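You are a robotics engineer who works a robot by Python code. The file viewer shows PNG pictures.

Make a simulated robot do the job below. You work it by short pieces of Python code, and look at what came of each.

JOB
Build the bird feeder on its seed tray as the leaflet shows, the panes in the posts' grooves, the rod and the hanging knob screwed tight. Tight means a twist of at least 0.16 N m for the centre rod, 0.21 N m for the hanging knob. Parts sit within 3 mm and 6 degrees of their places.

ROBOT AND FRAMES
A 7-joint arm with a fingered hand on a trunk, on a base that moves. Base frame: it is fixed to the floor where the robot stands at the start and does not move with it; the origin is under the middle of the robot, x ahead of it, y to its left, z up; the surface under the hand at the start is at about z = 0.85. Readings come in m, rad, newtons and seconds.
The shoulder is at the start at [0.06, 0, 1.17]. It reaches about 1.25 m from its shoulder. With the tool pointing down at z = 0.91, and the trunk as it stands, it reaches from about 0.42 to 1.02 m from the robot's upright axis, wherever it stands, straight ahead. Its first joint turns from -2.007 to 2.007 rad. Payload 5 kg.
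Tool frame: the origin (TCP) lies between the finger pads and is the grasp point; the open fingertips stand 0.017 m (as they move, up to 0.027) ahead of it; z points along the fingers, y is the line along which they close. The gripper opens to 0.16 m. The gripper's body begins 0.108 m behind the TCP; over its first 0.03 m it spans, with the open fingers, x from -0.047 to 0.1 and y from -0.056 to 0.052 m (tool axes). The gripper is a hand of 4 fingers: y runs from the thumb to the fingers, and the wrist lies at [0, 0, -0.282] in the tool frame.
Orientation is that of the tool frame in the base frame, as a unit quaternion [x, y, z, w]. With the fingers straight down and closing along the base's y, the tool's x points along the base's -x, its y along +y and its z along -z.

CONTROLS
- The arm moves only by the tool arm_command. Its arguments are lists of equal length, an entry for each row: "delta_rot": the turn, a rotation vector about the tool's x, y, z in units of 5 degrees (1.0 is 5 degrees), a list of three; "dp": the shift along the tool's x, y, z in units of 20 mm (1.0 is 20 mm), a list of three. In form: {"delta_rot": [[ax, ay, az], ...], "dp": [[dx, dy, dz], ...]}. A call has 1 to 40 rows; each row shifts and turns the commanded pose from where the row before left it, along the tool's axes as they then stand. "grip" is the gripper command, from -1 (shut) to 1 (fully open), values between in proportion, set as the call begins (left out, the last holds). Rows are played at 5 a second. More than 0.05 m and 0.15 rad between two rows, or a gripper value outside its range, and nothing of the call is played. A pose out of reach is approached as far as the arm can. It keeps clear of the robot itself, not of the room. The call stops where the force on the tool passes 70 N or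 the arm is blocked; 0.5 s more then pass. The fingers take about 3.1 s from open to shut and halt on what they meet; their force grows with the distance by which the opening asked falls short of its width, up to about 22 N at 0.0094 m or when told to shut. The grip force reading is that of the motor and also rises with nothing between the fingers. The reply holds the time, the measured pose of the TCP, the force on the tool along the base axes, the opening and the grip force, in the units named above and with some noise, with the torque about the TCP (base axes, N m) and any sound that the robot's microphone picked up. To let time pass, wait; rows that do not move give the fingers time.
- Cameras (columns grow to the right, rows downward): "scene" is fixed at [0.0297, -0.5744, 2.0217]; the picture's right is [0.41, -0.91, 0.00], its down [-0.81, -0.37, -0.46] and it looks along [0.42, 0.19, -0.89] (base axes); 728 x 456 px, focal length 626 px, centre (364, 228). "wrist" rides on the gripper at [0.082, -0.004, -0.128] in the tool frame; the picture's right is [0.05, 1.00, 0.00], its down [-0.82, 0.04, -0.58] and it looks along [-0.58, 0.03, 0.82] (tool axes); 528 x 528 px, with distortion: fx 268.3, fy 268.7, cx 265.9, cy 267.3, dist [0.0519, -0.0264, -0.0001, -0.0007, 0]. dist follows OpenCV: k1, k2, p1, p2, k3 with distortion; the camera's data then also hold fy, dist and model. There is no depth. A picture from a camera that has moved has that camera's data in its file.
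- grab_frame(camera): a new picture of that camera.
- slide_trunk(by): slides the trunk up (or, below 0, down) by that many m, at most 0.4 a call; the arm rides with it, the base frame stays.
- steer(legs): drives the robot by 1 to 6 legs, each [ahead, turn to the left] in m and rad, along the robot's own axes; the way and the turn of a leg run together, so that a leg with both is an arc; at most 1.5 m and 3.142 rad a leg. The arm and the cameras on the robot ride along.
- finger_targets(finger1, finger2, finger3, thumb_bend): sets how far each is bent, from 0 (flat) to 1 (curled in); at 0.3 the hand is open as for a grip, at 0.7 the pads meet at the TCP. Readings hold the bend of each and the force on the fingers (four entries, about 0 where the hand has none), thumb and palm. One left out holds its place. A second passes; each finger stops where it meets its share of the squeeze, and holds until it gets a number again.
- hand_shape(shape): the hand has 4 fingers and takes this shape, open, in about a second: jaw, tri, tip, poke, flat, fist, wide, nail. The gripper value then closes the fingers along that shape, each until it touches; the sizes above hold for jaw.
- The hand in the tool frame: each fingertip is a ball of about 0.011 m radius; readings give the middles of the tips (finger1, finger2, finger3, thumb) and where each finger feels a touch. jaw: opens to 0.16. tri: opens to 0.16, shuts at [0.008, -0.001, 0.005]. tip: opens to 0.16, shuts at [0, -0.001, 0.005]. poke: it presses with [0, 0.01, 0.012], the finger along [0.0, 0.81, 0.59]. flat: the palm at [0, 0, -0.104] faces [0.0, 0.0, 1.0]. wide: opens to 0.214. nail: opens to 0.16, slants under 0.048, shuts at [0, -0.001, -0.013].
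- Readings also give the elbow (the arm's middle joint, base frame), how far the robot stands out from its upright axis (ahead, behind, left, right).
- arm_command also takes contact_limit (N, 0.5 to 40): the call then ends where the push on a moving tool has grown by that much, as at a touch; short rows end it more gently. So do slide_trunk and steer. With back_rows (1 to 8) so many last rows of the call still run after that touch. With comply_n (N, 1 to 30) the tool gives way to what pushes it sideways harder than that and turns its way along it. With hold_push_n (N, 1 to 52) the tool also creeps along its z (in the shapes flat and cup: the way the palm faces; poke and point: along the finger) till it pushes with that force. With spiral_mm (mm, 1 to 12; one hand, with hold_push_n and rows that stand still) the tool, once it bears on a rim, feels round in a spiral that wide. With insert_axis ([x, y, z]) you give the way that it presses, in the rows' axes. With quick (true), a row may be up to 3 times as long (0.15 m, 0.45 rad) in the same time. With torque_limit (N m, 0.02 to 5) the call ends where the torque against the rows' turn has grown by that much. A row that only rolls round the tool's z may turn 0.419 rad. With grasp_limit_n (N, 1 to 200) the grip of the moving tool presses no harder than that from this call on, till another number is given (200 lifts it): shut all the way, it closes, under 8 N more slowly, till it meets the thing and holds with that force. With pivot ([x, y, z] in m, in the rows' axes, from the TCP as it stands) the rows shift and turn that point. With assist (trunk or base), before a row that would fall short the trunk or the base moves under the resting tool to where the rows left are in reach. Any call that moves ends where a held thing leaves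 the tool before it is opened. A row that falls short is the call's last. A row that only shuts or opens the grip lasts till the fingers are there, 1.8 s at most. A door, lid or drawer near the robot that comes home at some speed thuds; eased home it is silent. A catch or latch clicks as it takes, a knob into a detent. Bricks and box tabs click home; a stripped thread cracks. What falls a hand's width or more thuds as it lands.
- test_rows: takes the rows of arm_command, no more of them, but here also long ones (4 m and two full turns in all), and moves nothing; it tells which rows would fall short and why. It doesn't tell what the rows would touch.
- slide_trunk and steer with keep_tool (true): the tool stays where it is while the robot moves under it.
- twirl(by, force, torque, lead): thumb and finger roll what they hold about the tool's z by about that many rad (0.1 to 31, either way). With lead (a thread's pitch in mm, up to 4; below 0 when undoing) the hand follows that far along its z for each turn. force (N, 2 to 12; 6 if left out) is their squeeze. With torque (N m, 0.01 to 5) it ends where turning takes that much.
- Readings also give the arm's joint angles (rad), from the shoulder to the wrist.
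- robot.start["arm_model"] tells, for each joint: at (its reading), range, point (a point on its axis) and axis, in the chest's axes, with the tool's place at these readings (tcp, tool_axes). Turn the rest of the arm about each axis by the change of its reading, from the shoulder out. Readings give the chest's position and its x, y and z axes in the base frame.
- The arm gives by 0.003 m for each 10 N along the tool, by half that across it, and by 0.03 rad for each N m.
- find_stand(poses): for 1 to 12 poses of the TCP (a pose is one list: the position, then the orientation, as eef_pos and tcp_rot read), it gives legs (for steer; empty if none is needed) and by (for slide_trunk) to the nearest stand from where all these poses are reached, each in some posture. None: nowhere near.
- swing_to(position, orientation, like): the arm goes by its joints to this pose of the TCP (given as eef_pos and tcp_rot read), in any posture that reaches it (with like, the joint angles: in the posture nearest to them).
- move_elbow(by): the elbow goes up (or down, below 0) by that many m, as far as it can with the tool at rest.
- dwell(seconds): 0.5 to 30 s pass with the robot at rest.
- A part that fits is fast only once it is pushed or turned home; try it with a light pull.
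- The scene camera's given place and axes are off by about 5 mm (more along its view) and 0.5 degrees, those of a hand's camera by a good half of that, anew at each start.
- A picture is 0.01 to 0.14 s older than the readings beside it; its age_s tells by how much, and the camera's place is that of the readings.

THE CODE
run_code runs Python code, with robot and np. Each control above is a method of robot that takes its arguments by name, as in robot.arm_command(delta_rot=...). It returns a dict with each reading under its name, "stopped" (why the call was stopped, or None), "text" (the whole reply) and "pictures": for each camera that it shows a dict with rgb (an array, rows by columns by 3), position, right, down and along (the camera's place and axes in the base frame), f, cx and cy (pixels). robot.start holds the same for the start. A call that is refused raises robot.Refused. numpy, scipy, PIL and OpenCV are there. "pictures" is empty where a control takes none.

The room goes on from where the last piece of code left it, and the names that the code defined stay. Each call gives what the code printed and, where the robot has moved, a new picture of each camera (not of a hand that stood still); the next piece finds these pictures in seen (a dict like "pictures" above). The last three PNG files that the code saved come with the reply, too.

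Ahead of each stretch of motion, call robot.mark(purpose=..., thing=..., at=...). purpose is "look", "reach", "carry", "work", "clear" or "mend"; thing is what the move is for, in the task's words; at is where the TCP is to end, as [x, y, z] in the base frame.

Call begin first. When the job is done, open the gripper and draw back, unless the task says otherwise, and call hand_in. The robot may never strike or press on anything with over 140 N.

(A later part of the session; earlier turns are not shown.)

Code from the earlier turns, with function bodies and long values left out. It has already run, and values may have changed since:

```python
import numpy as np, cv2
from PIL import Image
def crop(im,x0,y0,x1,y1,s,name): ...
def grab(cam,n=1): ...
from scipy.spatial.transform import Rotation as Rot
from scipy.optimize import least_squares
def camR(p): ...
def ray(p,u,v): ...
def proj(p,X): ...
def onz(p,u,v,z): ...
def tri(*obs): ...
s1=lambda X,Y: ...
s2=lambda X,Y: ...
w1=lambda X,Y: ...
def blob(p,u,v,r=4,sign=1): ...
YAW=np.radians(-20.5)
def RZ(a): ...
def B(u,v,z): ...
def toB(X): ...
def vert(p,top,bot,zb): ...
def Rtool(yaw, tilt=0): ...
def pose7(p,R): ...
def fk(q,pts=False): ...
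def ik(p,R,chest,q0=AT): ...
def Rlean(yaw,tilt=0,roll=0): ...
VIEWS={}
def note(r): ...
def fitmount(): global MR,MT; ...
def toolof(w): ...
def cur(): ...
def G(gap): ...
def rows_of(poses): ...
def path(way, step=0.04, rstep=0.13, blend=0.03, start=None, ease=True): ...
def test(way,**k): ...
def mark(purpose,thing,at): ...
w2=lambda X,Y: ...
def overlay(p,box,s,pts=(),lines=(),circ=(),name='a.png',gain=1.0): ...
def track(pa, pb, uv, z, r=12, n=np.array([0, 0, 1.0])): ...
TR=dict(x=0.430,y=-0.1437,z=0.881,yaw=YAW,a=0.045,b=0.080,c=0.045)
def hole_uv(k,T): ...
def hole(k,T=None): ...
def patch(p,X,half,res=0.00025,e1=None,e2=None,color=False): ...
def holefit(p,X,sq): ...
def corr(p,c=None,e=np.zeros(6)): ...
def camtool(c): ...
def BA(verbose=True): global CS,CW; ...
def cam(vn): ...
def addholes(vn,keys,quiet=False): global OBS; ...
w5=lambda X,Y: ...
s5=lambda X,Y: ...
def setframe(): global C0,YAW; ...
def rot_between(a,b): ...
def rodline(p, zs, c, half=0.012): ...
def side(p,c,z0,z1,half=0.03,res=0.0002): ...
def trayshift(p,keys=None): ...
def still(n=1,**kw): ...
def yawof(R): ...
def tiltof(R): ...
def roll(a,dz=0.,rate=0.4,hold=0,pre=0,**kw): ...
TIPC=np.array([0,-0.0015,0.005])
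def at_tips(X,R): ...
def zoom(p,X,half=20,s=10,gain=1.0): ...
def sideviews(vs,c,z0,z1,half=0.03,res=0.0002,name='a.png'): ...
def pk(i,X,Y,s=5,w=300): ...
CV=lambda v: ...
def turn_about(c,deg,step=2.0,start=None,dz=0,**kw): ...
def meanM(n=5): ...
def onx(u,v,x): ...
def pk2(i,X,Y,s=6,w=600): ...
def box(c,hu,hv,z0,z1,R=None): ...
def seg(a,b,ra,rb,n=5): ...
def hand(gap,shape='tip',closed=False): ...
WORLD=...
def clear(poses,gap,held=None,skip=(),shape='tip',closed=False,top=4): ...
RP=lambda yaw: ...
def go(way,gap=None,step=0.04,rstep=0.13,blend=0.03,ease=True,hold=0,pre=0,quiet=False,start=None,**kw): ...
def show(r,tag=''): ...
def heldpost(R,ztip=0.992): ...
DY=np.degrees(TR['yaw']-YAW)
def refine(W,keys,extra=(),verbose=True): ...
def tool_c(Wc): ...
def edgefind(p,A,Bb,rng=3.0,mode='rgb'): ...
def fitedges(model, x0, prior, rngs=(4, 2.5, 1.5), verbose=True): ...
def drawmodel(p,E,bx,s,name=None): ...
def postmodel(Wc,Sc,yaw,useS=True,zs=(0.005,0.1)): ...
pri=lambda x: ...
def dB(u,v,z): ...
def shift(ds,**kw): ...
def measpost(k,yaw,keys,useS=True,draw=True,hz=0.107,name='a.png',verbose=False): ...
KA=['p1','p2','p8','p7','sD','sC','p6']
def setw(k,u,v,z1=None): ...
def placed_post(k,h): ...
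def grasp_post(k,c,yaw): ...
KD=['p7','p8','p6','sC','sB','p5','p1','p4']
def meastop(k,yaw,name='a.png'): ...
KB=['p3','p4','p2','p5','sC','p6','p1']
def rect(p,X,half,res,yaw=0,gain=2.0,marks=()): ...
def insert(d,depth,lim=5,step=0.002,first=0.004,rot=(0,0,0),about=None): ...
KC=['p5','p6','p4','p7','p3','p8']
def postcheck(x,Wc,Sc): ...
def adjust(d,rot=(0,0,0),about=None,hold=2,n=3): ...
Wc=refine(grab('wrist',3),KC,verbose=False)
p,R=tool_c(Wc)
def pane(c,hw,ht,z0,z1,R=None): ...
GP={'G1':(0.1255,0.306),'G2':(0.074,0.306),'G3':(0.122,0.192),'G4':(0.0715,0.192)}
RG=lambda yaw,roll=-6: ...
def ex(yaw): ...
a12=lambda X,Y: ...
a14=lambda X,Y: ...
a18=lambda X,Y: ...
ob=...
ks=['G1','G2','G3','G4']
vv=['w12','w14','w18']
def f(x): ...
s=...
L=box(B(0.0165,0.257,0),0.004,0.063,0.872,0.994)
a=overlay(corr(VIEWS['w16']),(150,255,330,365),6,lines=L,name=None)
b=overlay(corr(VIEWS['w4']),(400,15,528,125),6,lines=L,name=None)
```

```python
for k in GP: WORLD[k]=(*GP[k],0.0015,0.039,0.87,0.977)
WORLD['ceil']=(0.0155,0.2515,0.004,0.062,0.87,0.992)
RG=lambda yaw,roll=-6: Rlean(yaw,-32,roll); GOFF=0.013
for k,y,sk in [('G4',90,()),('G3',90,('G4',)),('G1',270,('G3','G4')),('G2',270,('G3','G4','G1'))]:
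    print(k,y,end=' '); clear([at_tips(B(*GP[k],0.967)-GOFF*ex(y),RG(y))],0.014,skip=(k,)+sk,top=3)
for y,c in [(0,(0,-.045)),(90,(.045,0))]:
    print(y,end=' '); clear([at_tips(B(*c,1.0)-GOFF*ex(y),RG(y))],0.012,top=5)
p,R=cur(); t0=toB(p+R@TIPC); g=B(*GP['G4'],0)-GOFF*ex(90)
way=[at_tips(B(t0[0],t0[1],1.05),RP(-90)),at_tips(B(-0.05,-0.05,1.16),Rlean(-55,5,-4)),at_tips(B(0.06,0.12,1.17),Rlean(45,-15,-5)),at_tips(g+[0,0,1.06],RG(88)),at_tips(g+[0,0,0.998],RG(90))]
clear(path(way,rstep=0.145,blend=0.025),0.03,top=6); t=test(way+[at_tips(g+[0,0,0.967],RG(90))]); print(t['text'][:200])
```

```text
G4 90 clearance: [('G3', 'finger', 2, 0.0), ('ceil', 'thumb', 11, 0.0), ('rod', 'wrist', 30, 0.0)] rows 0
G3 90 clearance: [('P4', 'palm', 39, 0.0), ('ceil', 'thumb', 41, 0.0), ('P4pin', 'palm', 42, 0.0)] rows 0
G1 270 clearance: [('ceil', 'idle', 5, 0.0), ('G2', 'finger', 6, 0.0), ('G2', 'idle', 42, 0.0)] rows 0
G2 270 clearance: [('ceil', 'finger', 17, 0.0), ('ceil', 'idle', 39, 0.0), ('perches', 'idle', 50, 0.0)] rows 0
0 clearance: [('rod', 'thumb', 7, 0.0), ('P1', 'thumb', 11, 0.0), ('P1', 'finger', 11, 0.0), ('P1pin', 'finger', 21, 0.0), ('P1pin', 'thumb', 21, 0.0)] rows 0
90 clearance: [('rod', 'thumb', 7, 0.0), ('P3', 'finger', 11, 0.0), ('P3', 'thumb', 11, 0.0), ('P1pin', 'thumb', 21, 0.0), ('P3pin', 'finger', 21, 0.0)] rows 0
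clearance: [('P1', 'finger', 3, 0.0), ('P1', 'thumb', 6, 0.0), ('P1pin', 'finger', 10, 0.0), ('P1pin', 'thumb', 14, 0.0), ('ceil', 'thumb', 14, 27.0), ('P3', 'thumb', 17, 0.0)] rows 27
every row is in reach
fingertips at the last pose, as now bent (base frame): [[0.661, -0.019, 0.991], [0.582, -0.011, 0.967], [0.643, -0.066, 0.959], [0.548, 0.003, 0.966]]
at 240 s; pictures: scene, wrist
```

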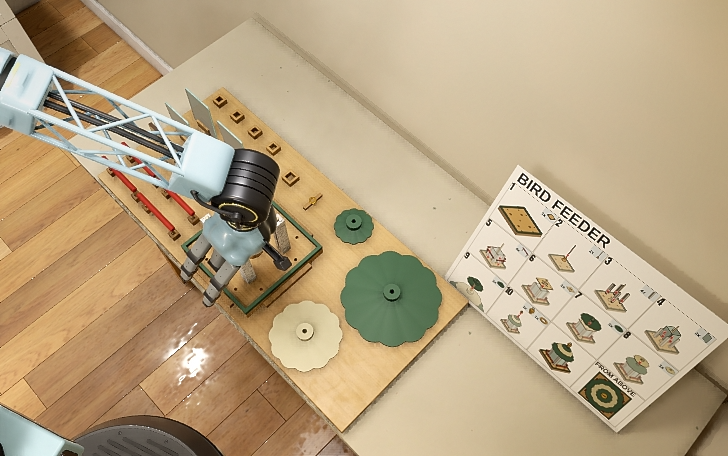

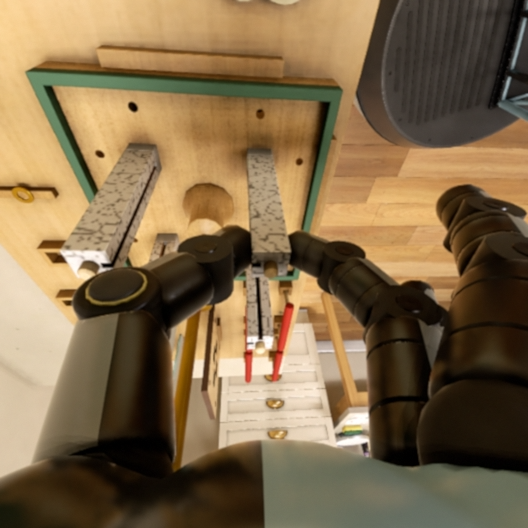

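```python
def go2(way,gap1,gap2,nsplit,pre=1,hold=2,m1=None,m2=None,**k):
    # one smooth path, with the opening changed part-way
    poses=path(way,**k); poses=[poses[0]]*pre+poses+[poses[-1]]*hold; n=pre+nsplit
    if m1: mark(*m1)
    r=note(robot.arm_command(**rows_of(poses[:n+1]),grip=G(gap1)))
    if r['stopped']: show(r); return r
    if m2: mark(*m2)
    poses=poses[n:]
    while len(poses)>1:
        r=note(robot.arm_command(**rows_of(poses[:41]),grip=G(gap2))); poses=poses[40:]
        if r['stopped']: break
    show(r); return r
mark('clear','post',way[0][0]); r=still(1,grip=G(0.034))
r=go([way[0]],step=0.03,quiet=True)
mark('reach','pane',way[-1][0]); r=go(way[1:],gap=0.012,rstep=0.145,blend=0.025,hold=2)
W=VIEWS['w20']=grab('wrist',3); S=VIEWS['s20']=grab('scene',3); p,R=cur(); print(trayshift(corr(S)))
L=pane(B(*GP['G4'],0),0.039,0.00125,0.868,0.9758)+pane(B(*GP['G3'],0),0.039,0.00125,0.868,0.9758)
_=overlay(corr(W),(180,130,400,350),5.5,lines=L,pts=[p+R@TIPC])
```

```text
t 249.2 stop:  | tips [0.0752 0.1811 0.9982] yaw 90.2 F [0.4, -0.4, -1.6] M [0.0, -0.01, 0.01] gap 0.0121 ff [0.0, 0.0, 0.0, 0.0, 0.0, 0.0] q [-0.13  0.62 -0.45  1.88  1.16  0.89 -0.7 ]
    {'mean force': [0.22, -0.04, -0.01]}
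(array([-0.0122, -0.2124]), np.float64(0.06341250931712367), 6, np.float64(0.08370632296984497))
at 249 s; pictures: scene, wrist, a.png
```

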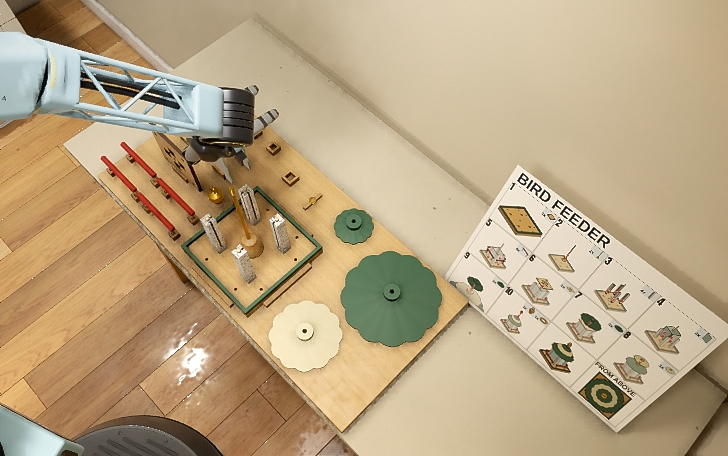

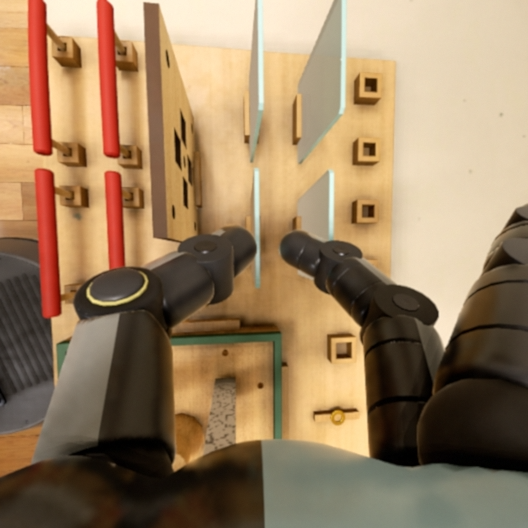

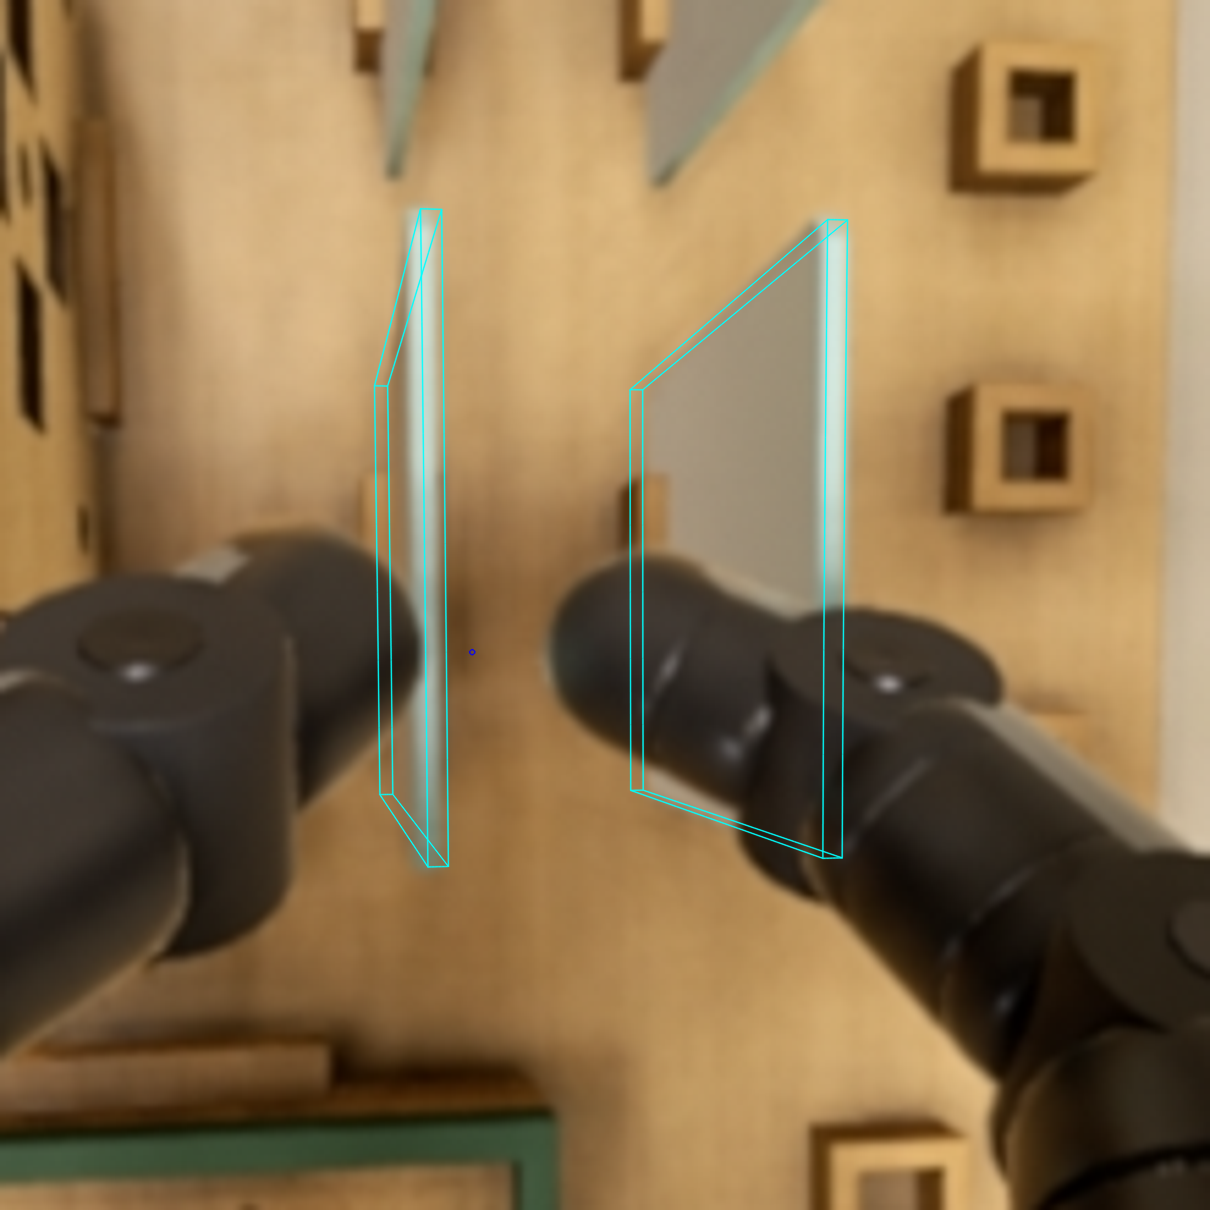

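```python
def ey(yaw): return ex(yaw-90)
def grasp_pane(u,v,yaw,z=0.967):
    tgt=at_tips(B(u,v,z)-GOFF*ex(yaw)-0.0011*ey(yaw),RG(yaw)); p,R=cur()
    mark('reach','pane',tgt[0]); r=go([(np.r_[tgt[0][:2],p[2]-0.008],tgt[1]),tgt],step=0.012,blend=0.003,quiet=True,contact_limit=6)
    if r['stopped']: show(r); return r
    r=still(1,grip=-1); show(r); print(r.get('touch'),r['fingertips']); return r
r=grasp_pane(0.0726,0.1943,90)
W=VIEWS['w21']=grab('wrist',3); p,R=cur()
_=overlay(corr(W),(180,130,400,350),4.5,lines=pane(B(0.0726,0.1943,0),0.039,0.00125,0.868,0.9758),pts=[p+R@TIPC])
```

```text
t 252.5 stop:  | tips [0.073  0.1819 0.9677] yaw 89.9 F [1.3, -0.2, -0.6] M [-0.03, -0.02, -0.01] gap 0.0001 ff [0.0, 20.4, 0.0, 0.1, 20.1, 0.0] q [-0.12  0.65 -0.42  1.9   1.21  0.85 -0.76]
    {'mean force': [0.04, 0.11, 0.04]}
[None, [0.0, 0.0013, 0.0052], None, [0.0007, -0.002, 0.0043]] [[0.0301, 0.1079, -0.0031], [0.0005, 0.0076, 0.0065], [-0.0306, 0.108, -0.0028], [-0.0007, -0.0114, 0.0034]]
at 252 s; pictures: scene, wrist, a.png
```

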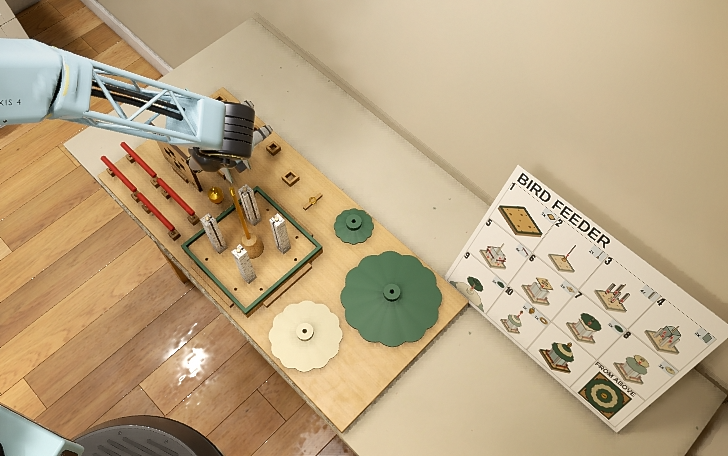

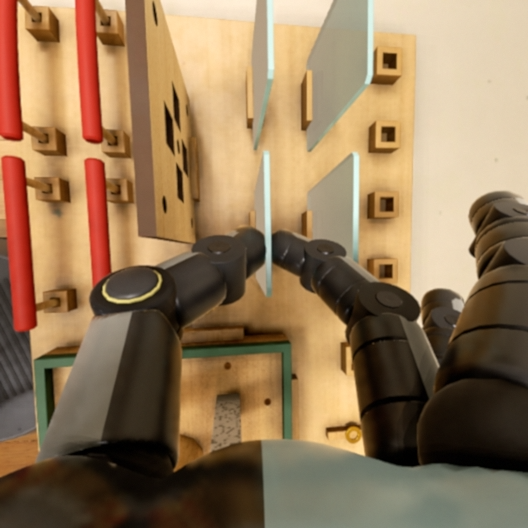

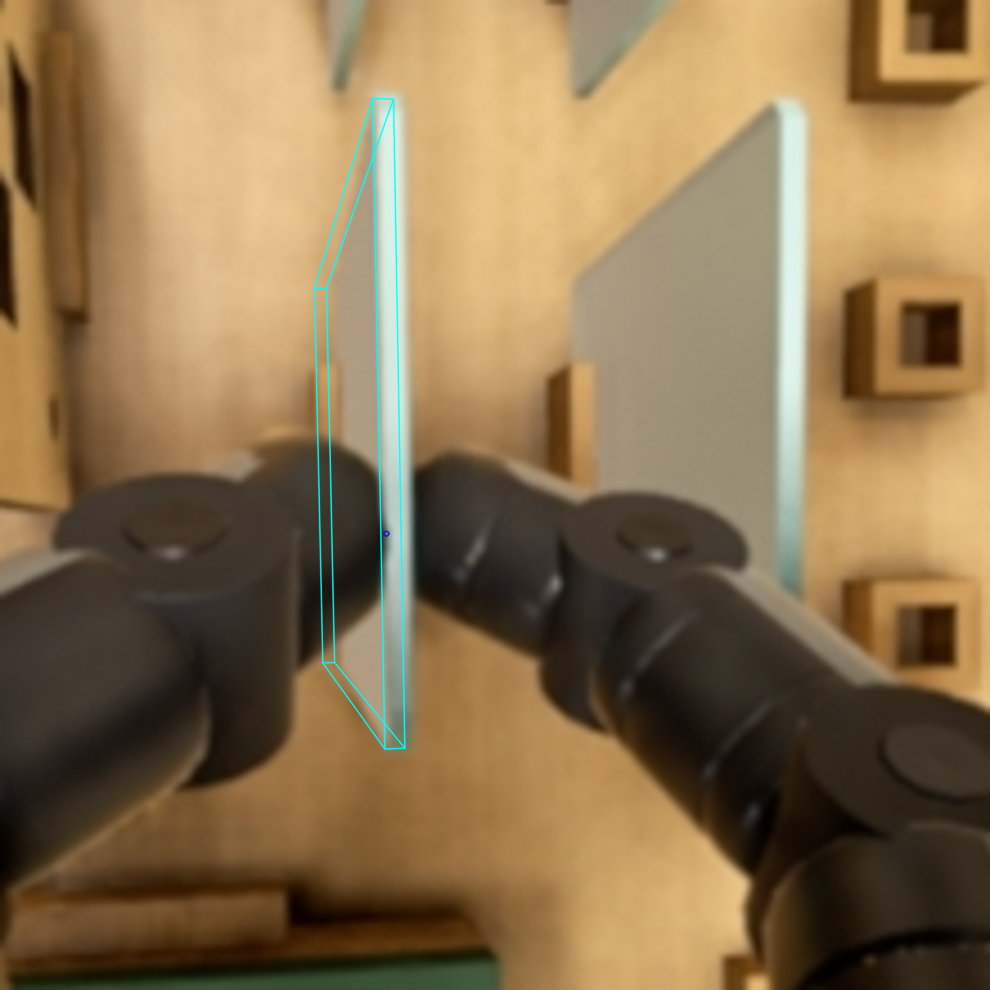

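```python
def heldpane(yaw,R,ztip=0.967):
    C=[TIPC+R.T@(ex(yaw)*(GOFF+a)+[0,0,z-ztip]) for a in np.linspace(-0.037,0.037,9) for z in np.linspace(0.871,0.974,12)]; return np.array(C),np.full(len(C),0.003)
def slot(yaw): # middle between the two posts whose pane is held with this yaw
    return hole('c')+RZ(np.radians(DY))@ey(yaw)*0.045
def hover_pane(yaw,zb): 
    c=slot(yaw); c[2]=zb+0.099; return at_tips(c-GOFF*ex(yaw)-0.0011*ey(yaw),RG(yaw+DY))
p,R=cur(); t0=toB(p+R@TIPC)
way=[at_tips(B(t0[0],t0[1],1.10),RG(90)),at_tips(B(0.085,0.10,1.145),RG(70)),at_tips(B(0.06,-0.045,1.145),RG(20)),hover_pane(0,1.045),hover_pane(0,1.021)]
clear(path(way,blend=0.02),0.003,held=heldpane(90,RG(90)),skip=('G4',('board','held')),closed=True,top=6); print(test(way+[hover_pane(0,0.9)])['text'][:100])
mark('carry','pane',way[-1][0]); r=go(way,blend=0.02,hold=3)
W=VIEWS['w22']=grab('wrist',4); S=VIEWS['s22']=grab('scene',3)
crop(W['rgb'],180,130,360,330,7,'a.png'); crop(S['rgb'],195,165,305,295,9,'b.png')
```

```text
clearance: [('P3pin', 'held', 6, 19.0), ('P1pin', 'held', 6, 19.0), ('G3', 'finger', 7, 0.0), ('ceil', 'thumb', 12, 0.0), ('P3', 'held', 12, 19.0), ('P1', 'held', 12, 19.0)] rows 19
every row is in reach
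fingertips at the last pose, as now bent (base frame): [[0.382, -0.291, 1.032]
 t 257.5 stop:  | tips [-0.0128 -0.0418  1.1205] yaw 0.1 F [0.5, 0.1, -0.9] M [0.0, 0.0, 0.0] gap 0.0001 ff [0.0, 20.1, 0.1, 0.1, 20.3, 0.0] q [-0.99  0.2  -1.34  2.32  0.25  0.23  1.44]
    {'mean force': [-0.14, 0.16, -0.49]}
at 258 s; pictures: scene, wrist, a.png, b.png
```

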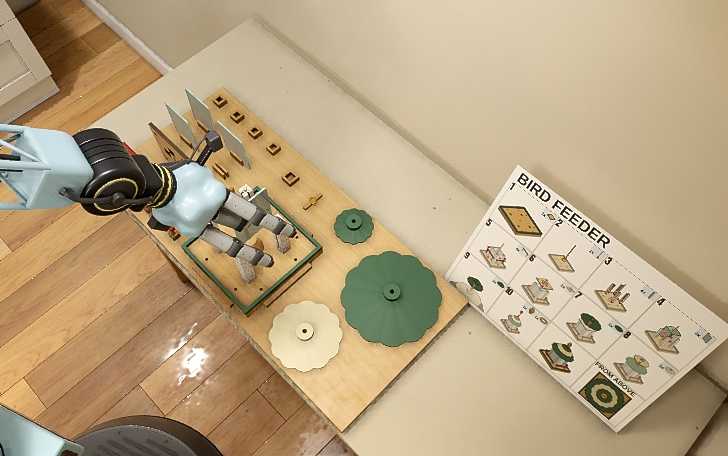

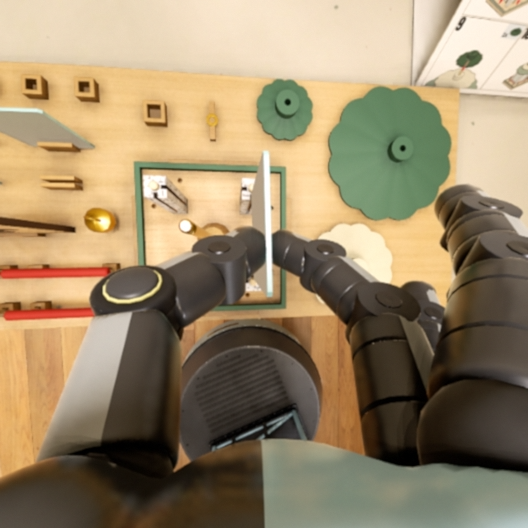

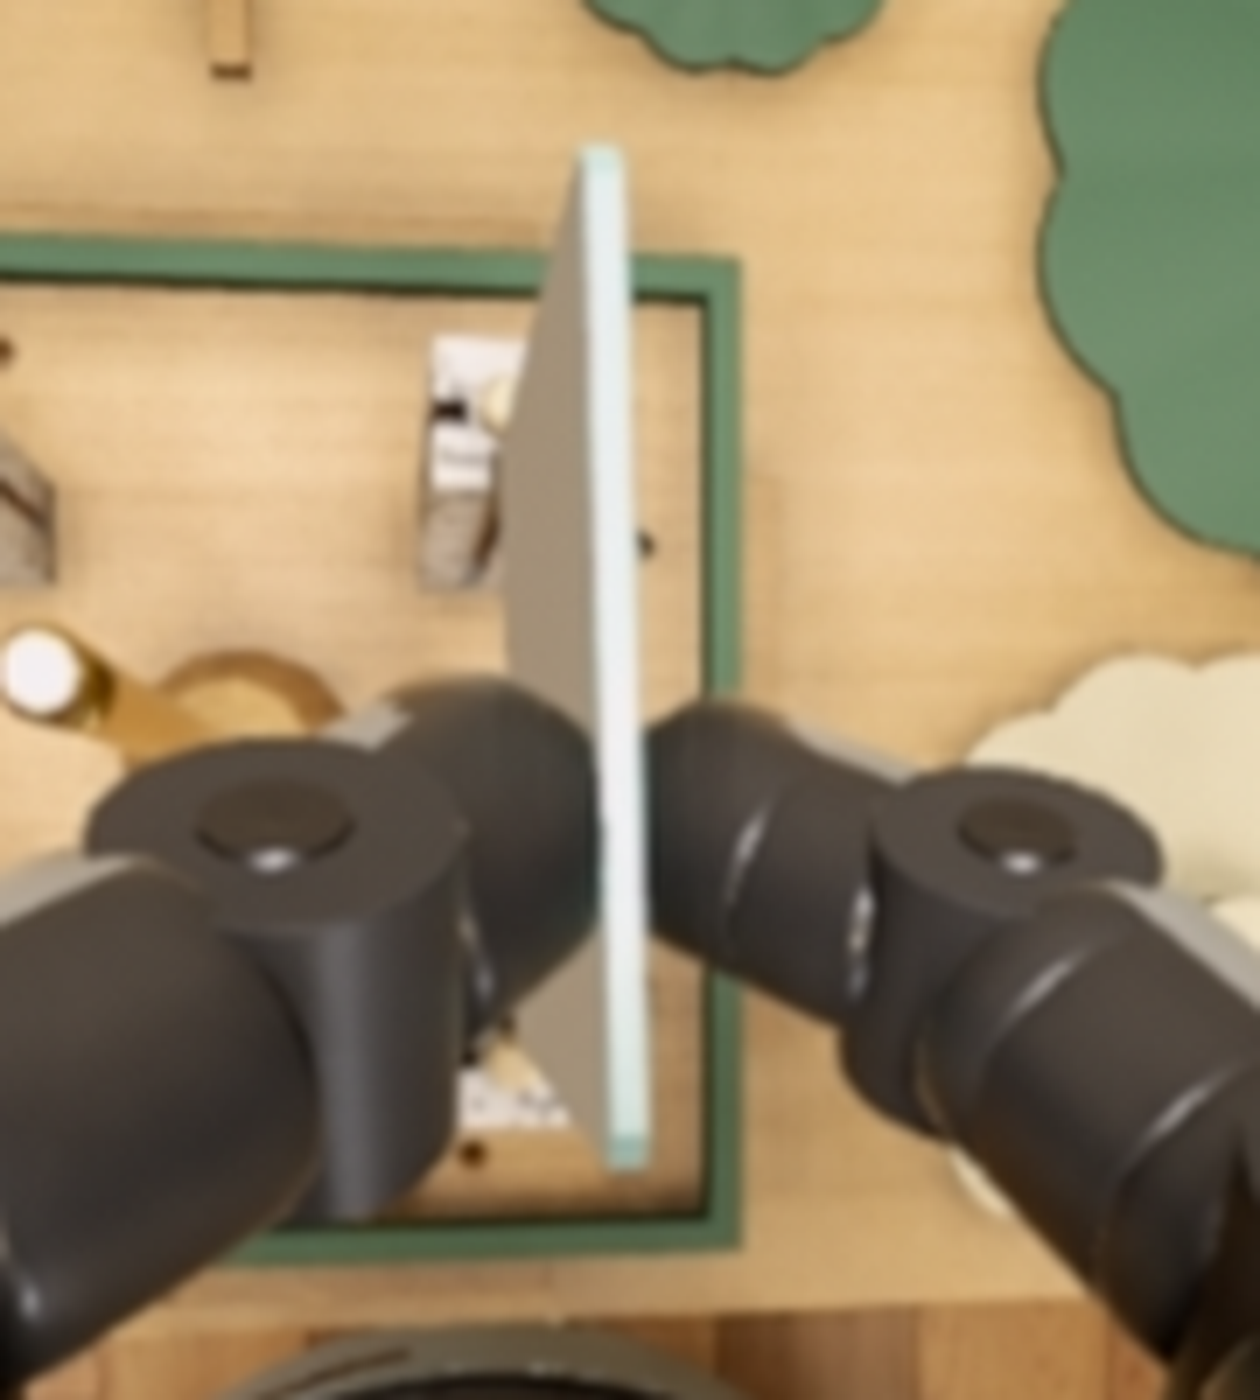

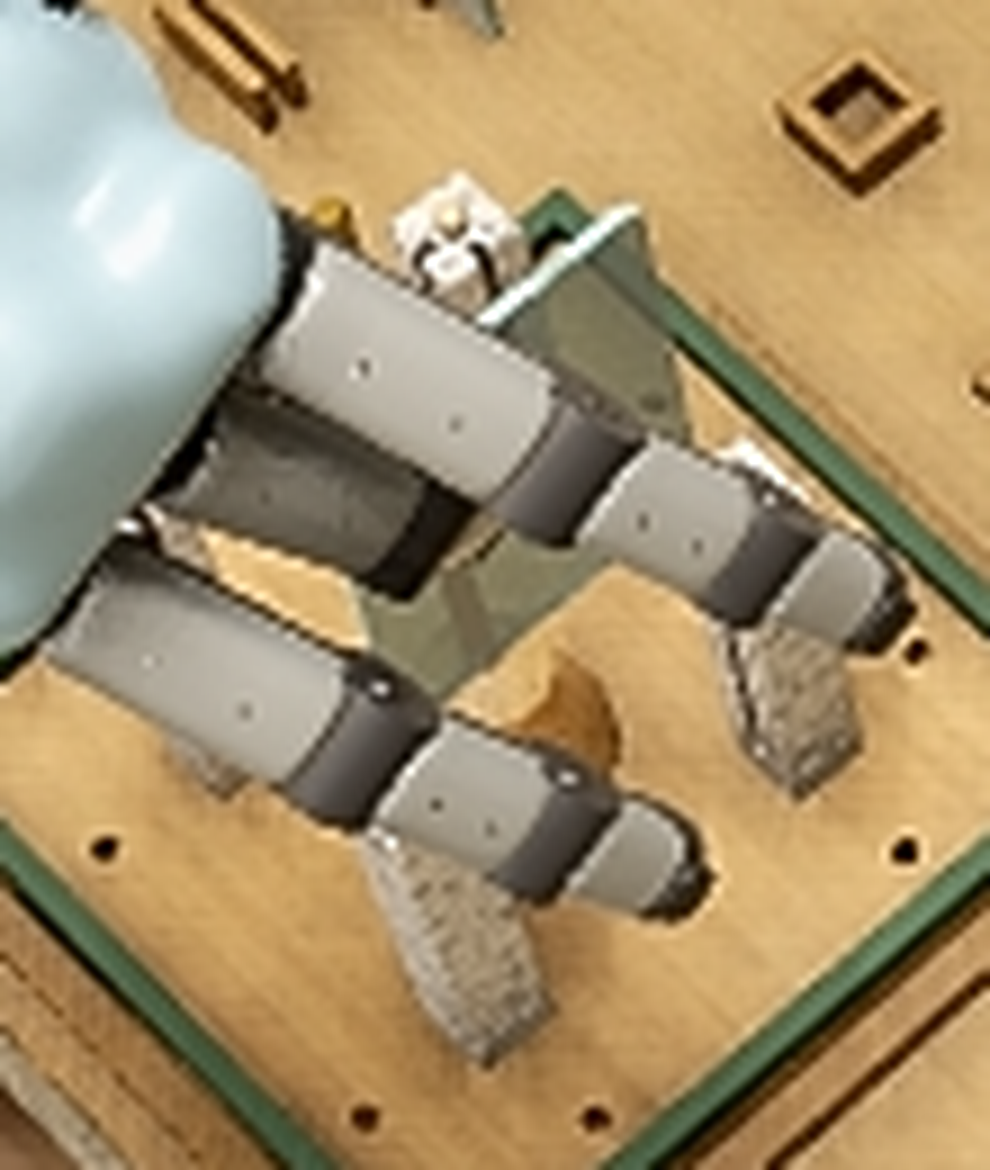

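```python
HT=0.0015; HW=0.039; HH=0.108
def axes(yaw): return np.stack([ex(yaw),ey(yaw),[0,0,-1.]],1)@np.diag([1,1,-1.])  # x, y(finger side), z up (left-handed on purpose)
def panemodel(Wc,yaw,extraS=None):
    A=axes(yaw)
    def m(x):
        R=Rot.from_rotvec(x[3:6]).as_matrix()@A; T=lambda a,b,z: x[:3]+R@np.array([a,b*HT,z]); hw=x[6]; E=[]
        for a0,a1 in [(0.034,0.02),(0.018,0.004),(-0.026,-0.034)]:
            E+=[(Wc,T(a0,1,HH),T(a1,1,HH),'rgb',0.25,'to'),(Wc,T(a0,-1,HH),T(a1,-1,HH),'rgb',0.25,'ti')]
        E+=[(Wc,T(hw,-.5,HH-0.003),T(hw,.5,HH-0.003),'rgb',0.3,'e+'),(Wc,T(-hw,-.5,HH-0.003),T(-hw,.5,HH-0.003),'rgb',0.3,'e-')]
        E+=[(Wc,T(hw,-1,z0),T(hw,-1,z1),'rgb',0.3,'v+') for z0,z1 in [(0.015,0.035),(0.07,0.095)]]
        E+=[(Wc,T(0.03,-1,0),T(0.018,-1,0),'rgb',0.3,'b'),(Wc,T(0.018,-1,0),T(0.006,-1,0),'rgb',0.3,'b')]
        E+=[(Wc,T(-hw,-1,0.04),T(-hw,-1,0.065),'rgb',0.3,'v-')]
        if extraS: E+=extraS(T,hw)
        return E
    return m
def topmodel(Wc,yaw,sgn):
    A=axes(yaw)
    def m(x):
        T=lambda a,b: np.r_[x[:2],1.009]+A@np.array([a,b,0])*0.01
        if sgn>0: return [(Wc,T(1,-.9),T(1,0.1),'rgb',0.3,'far'),(Wc,T(.9,-1),T(.3,-1),'rgb',0.3,'in1'),(Wc,T(-.3,-1),T(-.9,-1),'rgb',0.3,'in2'),(Wc,T(-1,-.85),T(-1,-.35),'rgb',0.4,'near')]
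        return [(Wc,T(-1,-.8),T(-1,0.3),'rgb',0.3,'far'),(Wc,T(-.4,-1),T(-.9,-1),'rgb',0.3,'in')]
    return m
def measpane(yaw,keys,extraS=None,zb=1.021,name='a.png',shift0=(0,0)):
    W=grab('wrist',4); S=grab('scene',3); Wc=refine(W,keys); Sc=corr(S); p,R=tool_c(Wc); A=axes(yaw+DY); c=slot(yaw)
    b0=p+R@TIPC+GOFF*ex(yaw)+0.0011*ey(yaw)-[0,0,0.099]
    m=panemodel(Wc,yaw+DY,(lambda T,hw:extraS(Sc,T,hw)) if extraS else None)
    x,sd=fitedges(m,np.r_[b0,0,0,0,HW],lambda x:np.r_[(x[2]-b0[2])/0.002,x[3:6]/0.03,(x[6]-HW)/0.0003],rngs=(3,2,1.5))
    E=m(x); tops=[]
    for sg in (1,-1):
        mt=topmodel(Wc,yaw+DY,sg); c0=(c+sg*0.045*A[:,0])[:2]; xt,_=fitedges(mt,c0,lambda y:(y-c0)/0.003,rngs=(2.5,1.5)); tops.append(np.r_[xt,1.009]); E+=mt(xt)
    print('post tops (x,y) off nominal',[np.round((t-c)[:2]@A[:2,:2]*1000,1) for t in tops])
    Rp=Rot.from_rotvec(x[3:6]).as_matrix()@A; cs=[x[:3]+Rp@np.array([sg*HW,0,0]) for sg in (1,-1)]
    print('pane bottom corners',[np.round(np.r_[(t-c)[:2]@A[:2,:2],t[2]-1.009]*1000,1) for t in cs],'top centre',np.round((x[:3]+Rp[:,2]*HH-c)[:2]@A[:2,:2]*1000,1),'rot(u,v,z)',np.round(np.degrees(x[3:6]@RZ(YAW)),2),'sd',np.round(sd*1000,1),'hw',round(x[6],4))
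    u,v=proj(Sc,c*[1,1,0]+[0,0,1.05]).astype(int)
    Image.fromarray(np.hstack([drawmodel(Wc,E,(225,140,295,305),7),drawmodel(Sc,E,(u-45,v-52,u+45,v+53),11)])).save(name)
    return x,tops,Wc,Sc
KP=['p1','p2','p3','p4','p5','p6','p7','p8']
xs0=lambda Sc,T,hw:[(Sc,T(hw,1,0.07),T(hw,1,0.1),'rgb',0.3,'sv+'),(Sc,T(hw,1,0.04),T(hw,1,0.065),'rgb',0.3,'sv+'),(Sc,T(-hw,-1,0.03),T(-hw,-1,0.045),'rgb',0.4,'sv-'),(Sc,T(-0.025,1,0),T(-0.01,1,0),'rgb',0.3,'sb'),(Sc,T(-0.01,1,0),T(0.008,1,0),'rgb',0.3,'sb')]
x,tops,Wc,Sc=measpane(0,['p2','p3','p6','p1'],xs0)
```

```text
refine [-0.2 -0.8 -0.1 -4.   0.9 -0.5] {'p2': (0.1, -0.0), 'p1': (-0.0, 0.0)}
edges [('to', -0.2), ('ti', 0.2), ('to', -0.1), ('ti', 0.2), ('to', -0.0), ('ti', -0.1), ('e+', -0.0), ('e-', 0.1), ('v+', 0.5), ('v+', -0.1), ('b', 0.7), ('b', -0.0), ('v-', 0.1), ('sv+', 0.7), ('sv+', 0.0), ('sv-', 1.1), ('sb', 0.1), ('sb', -0.0)]
edges [('far', -0.1), ('in1', -0.2), ('in2', 0.2), ('near', 0.3)]
edges [('far', 0.0), ('in', -0.0)]
post tops (x,y) off nominal [array([45. , -0.7]), array([-45.4,   1.5])]
pane bottom corners [array([38.1, -1.3, 12.9]), array([-39.9,   0.3,  13.6])] top centre [ 0.  -1.4] rot(u,v,z) [-0.47  0.5   1.13] sd [0.7 0.3 0.7 3.4 7.9 2.3 0.2] hw 0.0399
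at 258 s; pictures: a.png
```

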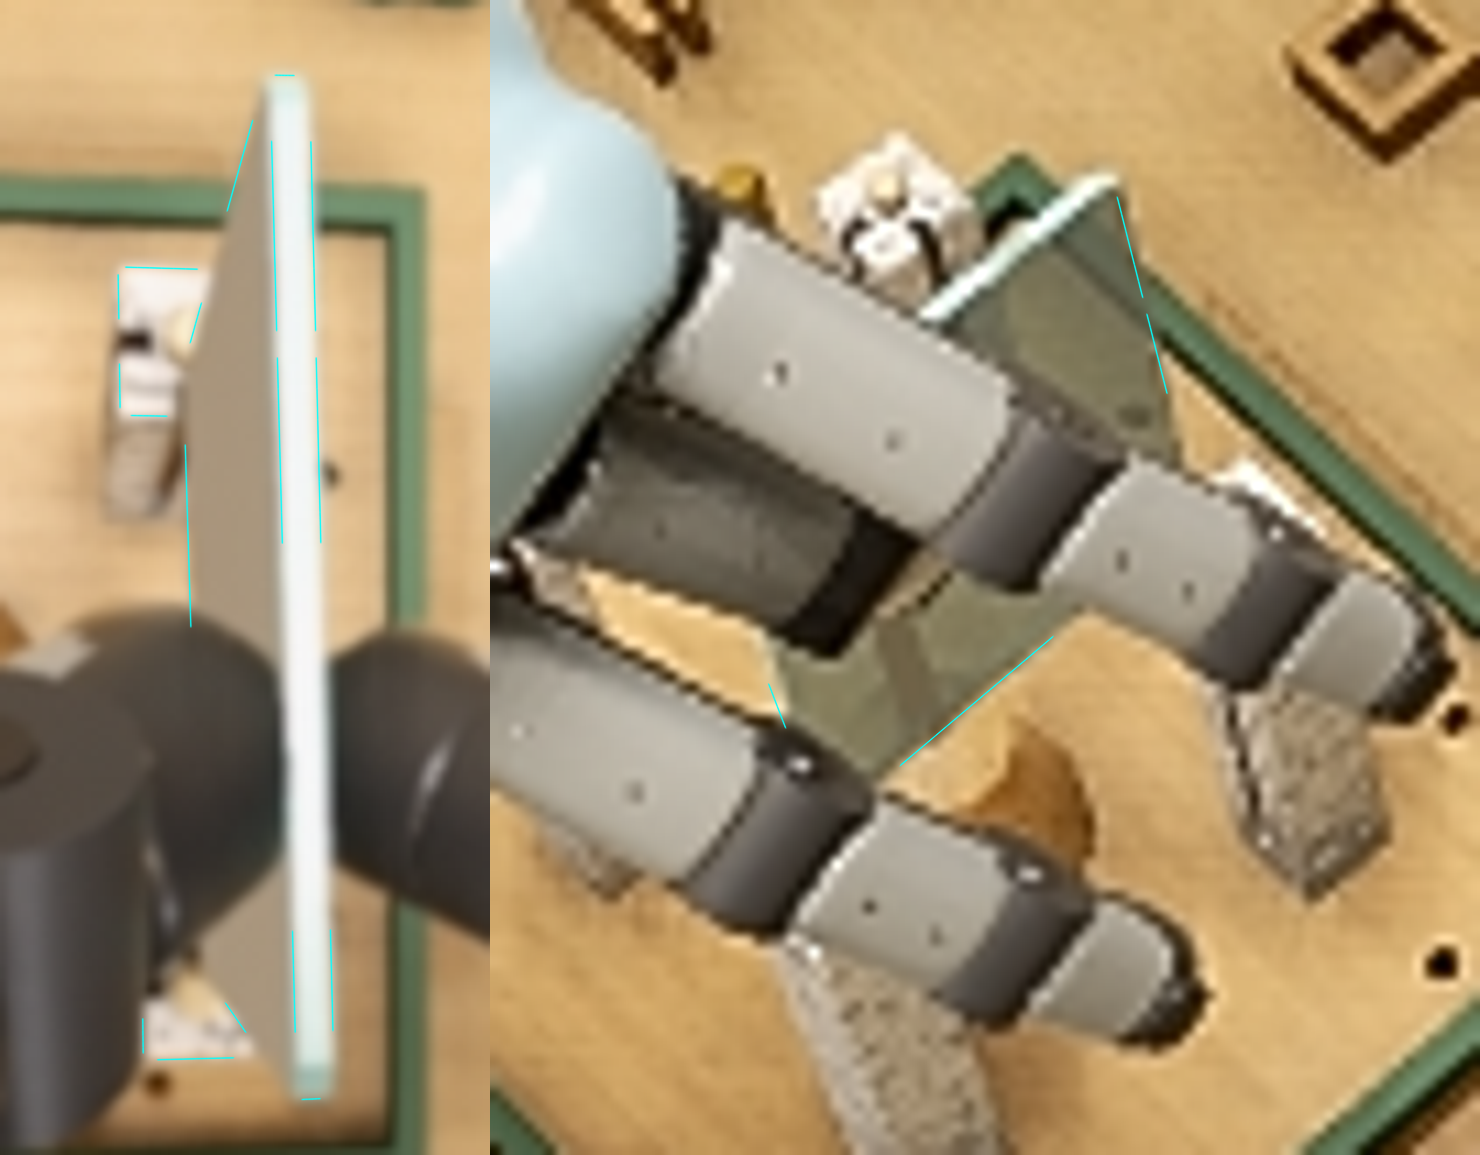

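```python
RIM=[0.1005,0.897]
def TB(u,v,z): return np.array([TR['x'],TR['y'],0])+RZ(TR['yaw'])@np.array([u,v,z])
def rimsegs(p,h=None,z=None,vis=None):
    h=h or RIM[0]; z=z or RIM[1]; E=[]; cp=toB(p['position'])
    for ax in (0,1):
        for sg in (1,-1):
            if sg*cp[ax]>h-0.005: continue   # outer wall in view: not a clean silhouette
            for t0 in np.arange(-0.09,0.089,0.03):
                a=[0,0];b=[0,0];a[ax]=b[ax]=sg*h;a[1-ax]=t0;b[1-ax]=t0+0.03
                E.append((p,TB(*a,z),TB(*b,z),'rgb',0.25,(ax,sg,round(t0,2))))
    return E
def rimvisible(p):
    ok=[]
    for e in rimsegs(p):
        ax,sg,_=e[5]; n=RZ(TR['yaw'])[:,ax]*sg; good=True
        for t in np.linspace(0,1,5):
            X=e[1]+(e[2]-e[1])*t; qi,qo=proj(p,X-n*0.004),proj(p,X+n*0.005)
            if min(qi.min(),qo.min())<4 or max(qi.max(),qo.max())>523 or (X-p['position'])@p['along']<0.03: good=False;break
            ci=p['f32'][int(qi[1]),int(qi[0])]; co=p['f32'][int(qo[1]),int(qo[0])]
            if not(ci[1]>ci[0]*1.08 and ci[1]>ci[2]*1.03 and co[0]>co[1]*1.1 and co[0]>110): good=False;break
        if good: ok.append(e[5])
    return ok
for vn,keys in [('w13',KA),('w15',KD),('w17',KB),('w19',KC),('w10',KP)]:
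    p=refine(VIEWS[vn],keys,verbose=False); ok=rimvisible(p); print(vn,len(ok),end=' ')
    for side_ in {o[:2] for o in ok}:
        xx,_=fitedges(lambda x:[e for e in rimsegs(p,x[0]) if e[5] in ok and e[5][:2]==side_],[0.1005],lambda x:(x-0.1)/0.01,rngs=(3,2),verbose=False); print(side_,np.round(xx,4),end=' ')
    print()
```

```text
w13 5 (0, 1) [0.1008] (0, -1) [0.1009] 
w15 8 (1, 1) [0.1004] (1, -1) [0.1009] 
w17 5 (1, 1) [0.1009] (1, -1) [0.1006] 
w19 5 (0, 1) [0.101] (0, -1) [0.1006] 
code18:19: RuntimeWarning: divide by zero encountered in divide
  I,aa,bb=patch(p,X,half); bg=np.median(np.r_[I[0],I[-1],I[:,0],I[:,-1]]); d=1-I/bg
code18:19: RuntimeWarning: invalid value encountered in divide
  I,aa,bb=patch(p,X,half); bg=np.median(np.r_[I[0],I[-1],I[:,0],I[:,-1]]); d=1-I/bg
Traceback (most recent call last):
  File "code72", line 25, in <module>
    p=refine(VIEWS[vn],keys,verbose=False); ok=rimvisible(p); print(vn,len(ok),end=' ')
  File "code45", line 13, in refine
    s=least_squares(f,e,x_scale=0.001,loss='soft_l1'); e=s.x
  File "code45", line 12, in <lambda>
    f=lambda e: np.r_[((np.atleast_2d(proj(corr(W,None,e),[o[0] for o in ob]))-[o[1] for o in ob])/0.25).ravel(),e/np.array([.0008]*3+[.0025]*3)]
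                                      ~~~~^^^^^^^^^^^^^^^^^^^^^^^^^^^^^^^^^^^
  File "code3", line 13, in proj
    X=np.atleast_2d(np.array(X,float)); c=(X-p['position'])@camR(p); x=c[:,0]/c[:,2]; y=c[:,1]/c[:,2]
                                           ~^~~~~~~~~~~~~~
ValueError: operands could not be broadcast together with shapes (1,0) (3,)
at 258 s; pictures: none, as the robot has not moved
```

```python
RIM[0]=0.1008
def refine(W,keys,extra=(),verbose=True):
    e=np.zeros(6)
    for it in range(3):
        p=corr(W,None,e); ob=list(extra); ok=rimvisible(p); segs=[s_ for s_ in rimsegs(p) if s_[5] in ok]; eo=[edgefind(p,s_[1],s_[2],(3,2,1.5)[it])[0] for s_ in segs]
        for k in keys:
            q=proj(p,hole(k))
            if q.min()<12 or q.max()>516 or (hole(k)-p['position'])@p['along']<0.03: continue
            uv,sz=holefit(p,hole(k),k[0]=='s')
            if ((10.8<sz<13) if k[0]=='s' else (4.2<sz<6.6)) and np.linalg.norm(uv-q)<(4,2,1.5)[it]: ob.append((hole(k),uv,k))
        def f(e):
            p=corr(W,None,e); out=[(proj(p,o[0])-o[1])/0.25 for o in ob]
            for s_,q in zip(segs,eo):
                m=(s_[1]+s_[2])/2; h=(s_[2]-s_[1])*0.2; a,b=proj(p,m-h),proj(p,m+h); d=(b-a)/np.linalg.norm(b-a); out.append([(d[0]*(q-a)[1]-d[1]*(q-a)[0])/0.3])
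            return np.concatenate(out+[e/np.array([.0008]*3+[.0025]*3)])
        s=least_squares(f,e,x_scale=0.001,loss='soft_l1'); e=s.x
    if verbose: print('refine',np.round(e*1000,1),[o[2] for o in ob],np.round(s.fun[:2*len(ob)]*0.25,1),'rim',len(segs),np.round(s.fun[2*len(ob):-6]*0.3,1))
    return corr(W,None,e)
x,tops,Wc,Sc=measpane(0,KP,xs0)
Image.fromarray(np.hstack([rect(Wc,hole(k)+[0,0,0.12],0.018,0.00006,gain=1.2,marks=[(.01,.01),(.01,.0015),(.0015,.01)]) for k in ('sA','sB','sC')])).save('a.png')
```

```text
refine [-0.4 -1.1  1.3 -3.3  0.8 -0.9] ['p1', 'p2'] [0.2 0.2 0.2 0.2] rim 15 [ 0.1  0.  -0.1 -0.2 -0.2 -0.  -0.  -0.1  0.2  0.1  0.1  0.3 -0.1 -0.1 -0.1]
edges [('to', -0.2), ('ti', 0.2), ('to', -0.1), ('ti', 0.2), ('to', -0.0), ('ti', -0.0), ('e+', -0.0), ('e-', 0.1), ('v+', 0.4), ('v+', -0.1), ('b', 0.6), ('b', -0.0), ('v-', 0.1), ('sv+', 0.6), ('sv+', -0.1), ('sv-', 1.2), ('sb', 0.2), ('sb', 0.1)]
edges [('far', -0.2), ('in1', -0.2), ('in2', 0.2), ('near', 0.4)]
edges [('far', 0.0), ('in', -0.0)]
post tops (x,y) off nominal [array([45.2, -0.5]), array([-45.8,   1.6])]
pane bottom corners [array([37.9, -1. , 13.6]), array([-40.1,   0.5,  14.4])] top centre [ 0.  -1.1] rot(u,v,z) [-0.43  0.6   1.13] sd [0.7 0.3 0.7 3.3 7.7 2.3 0.2] hw 0.04
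at 258 s; pictures: a.png
```

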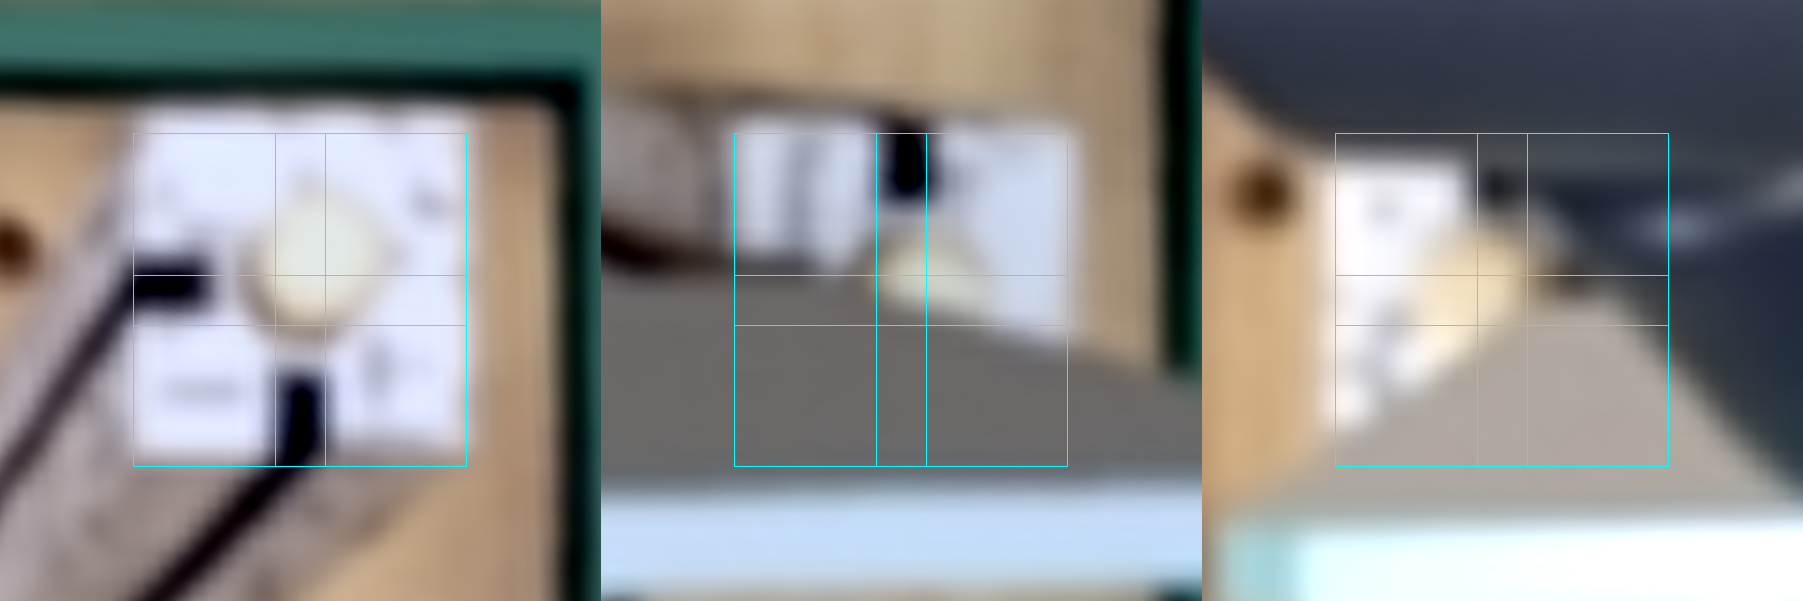

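```python
r=adjust(0.0008*ex(0)-0.00025*ey(0)+[0,0,-0.011],(0.3,-0.3,-1.13),x[:3],n=4)
x,tops,Wc,Sc=measpane(0,KP,xs0)
```

```text
t 258.8 stop:  | tips [-0.0125 -0.0457  1.1096] yaw -1.3 F [0.3, -0.4, 0.4] M [-0.02, -0.02, -0.01] gap 0.0001 ff [0.0, 20.2, 0.0, 0.0, 20.2, 0.0] q [-0.92  0.21 -1.27  2.34  0.28  0.2   1.43]
    {'mean force': [-0.1, 0.12, -0.34]}
refine [ 0.   0.3  0.8  1.  -1.  -0.1] ['p1', 'p2', 'p4', 'p5', 'p6'] [ 0.1 -0.   0.1  0.3 -1.   0.1 -1.4  0.4  0.1  0.1] rim 14 [-0.2 -0.2 -0.1 -0.2  0.1 -0.1 -0.1 -0.  -0.1  0.1  0.3 -0.2 -0.2 -0.2]
edges [('to', -0.1), ('ti', 0.4), ('to', -0.1), ('ti', 0.4), ('to', -0.1), ('ti', -0.0), ('e+', -0.1), ('e-', 0.1), ('v+', 0.2), ('v+', 1.3), ('b', 1.0), ('b', 0.0), ('v-', 0.0), ('sv+', 0.5), ('sv+', 0.0), ('sv-', 0.5), ('sb', 0.0), ('sb', 0.0)]
edges [('far', -0.1), ('in1', -0.2), ('in2', 0.2), ('near', 0.3)]
edges [('far', 0.0), ('in', -0.0)]
post tops (x,y) off nominal [array([45.4,  0.1]), array([-45.8,   0.9])]
pane bottom corners [array([38.3,  0.6,  3.9]), array([-39.7,   0.5,   4.5])] top centre [0.1 0.9] rot(u,v,z) [ 0.18  0.43 -0.11] sd [0.6 0.3 0.7 3.2 6.6 2.5 0.2] hw 0.0396
at 259 s; pictures: scene, wrist, a.png
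```

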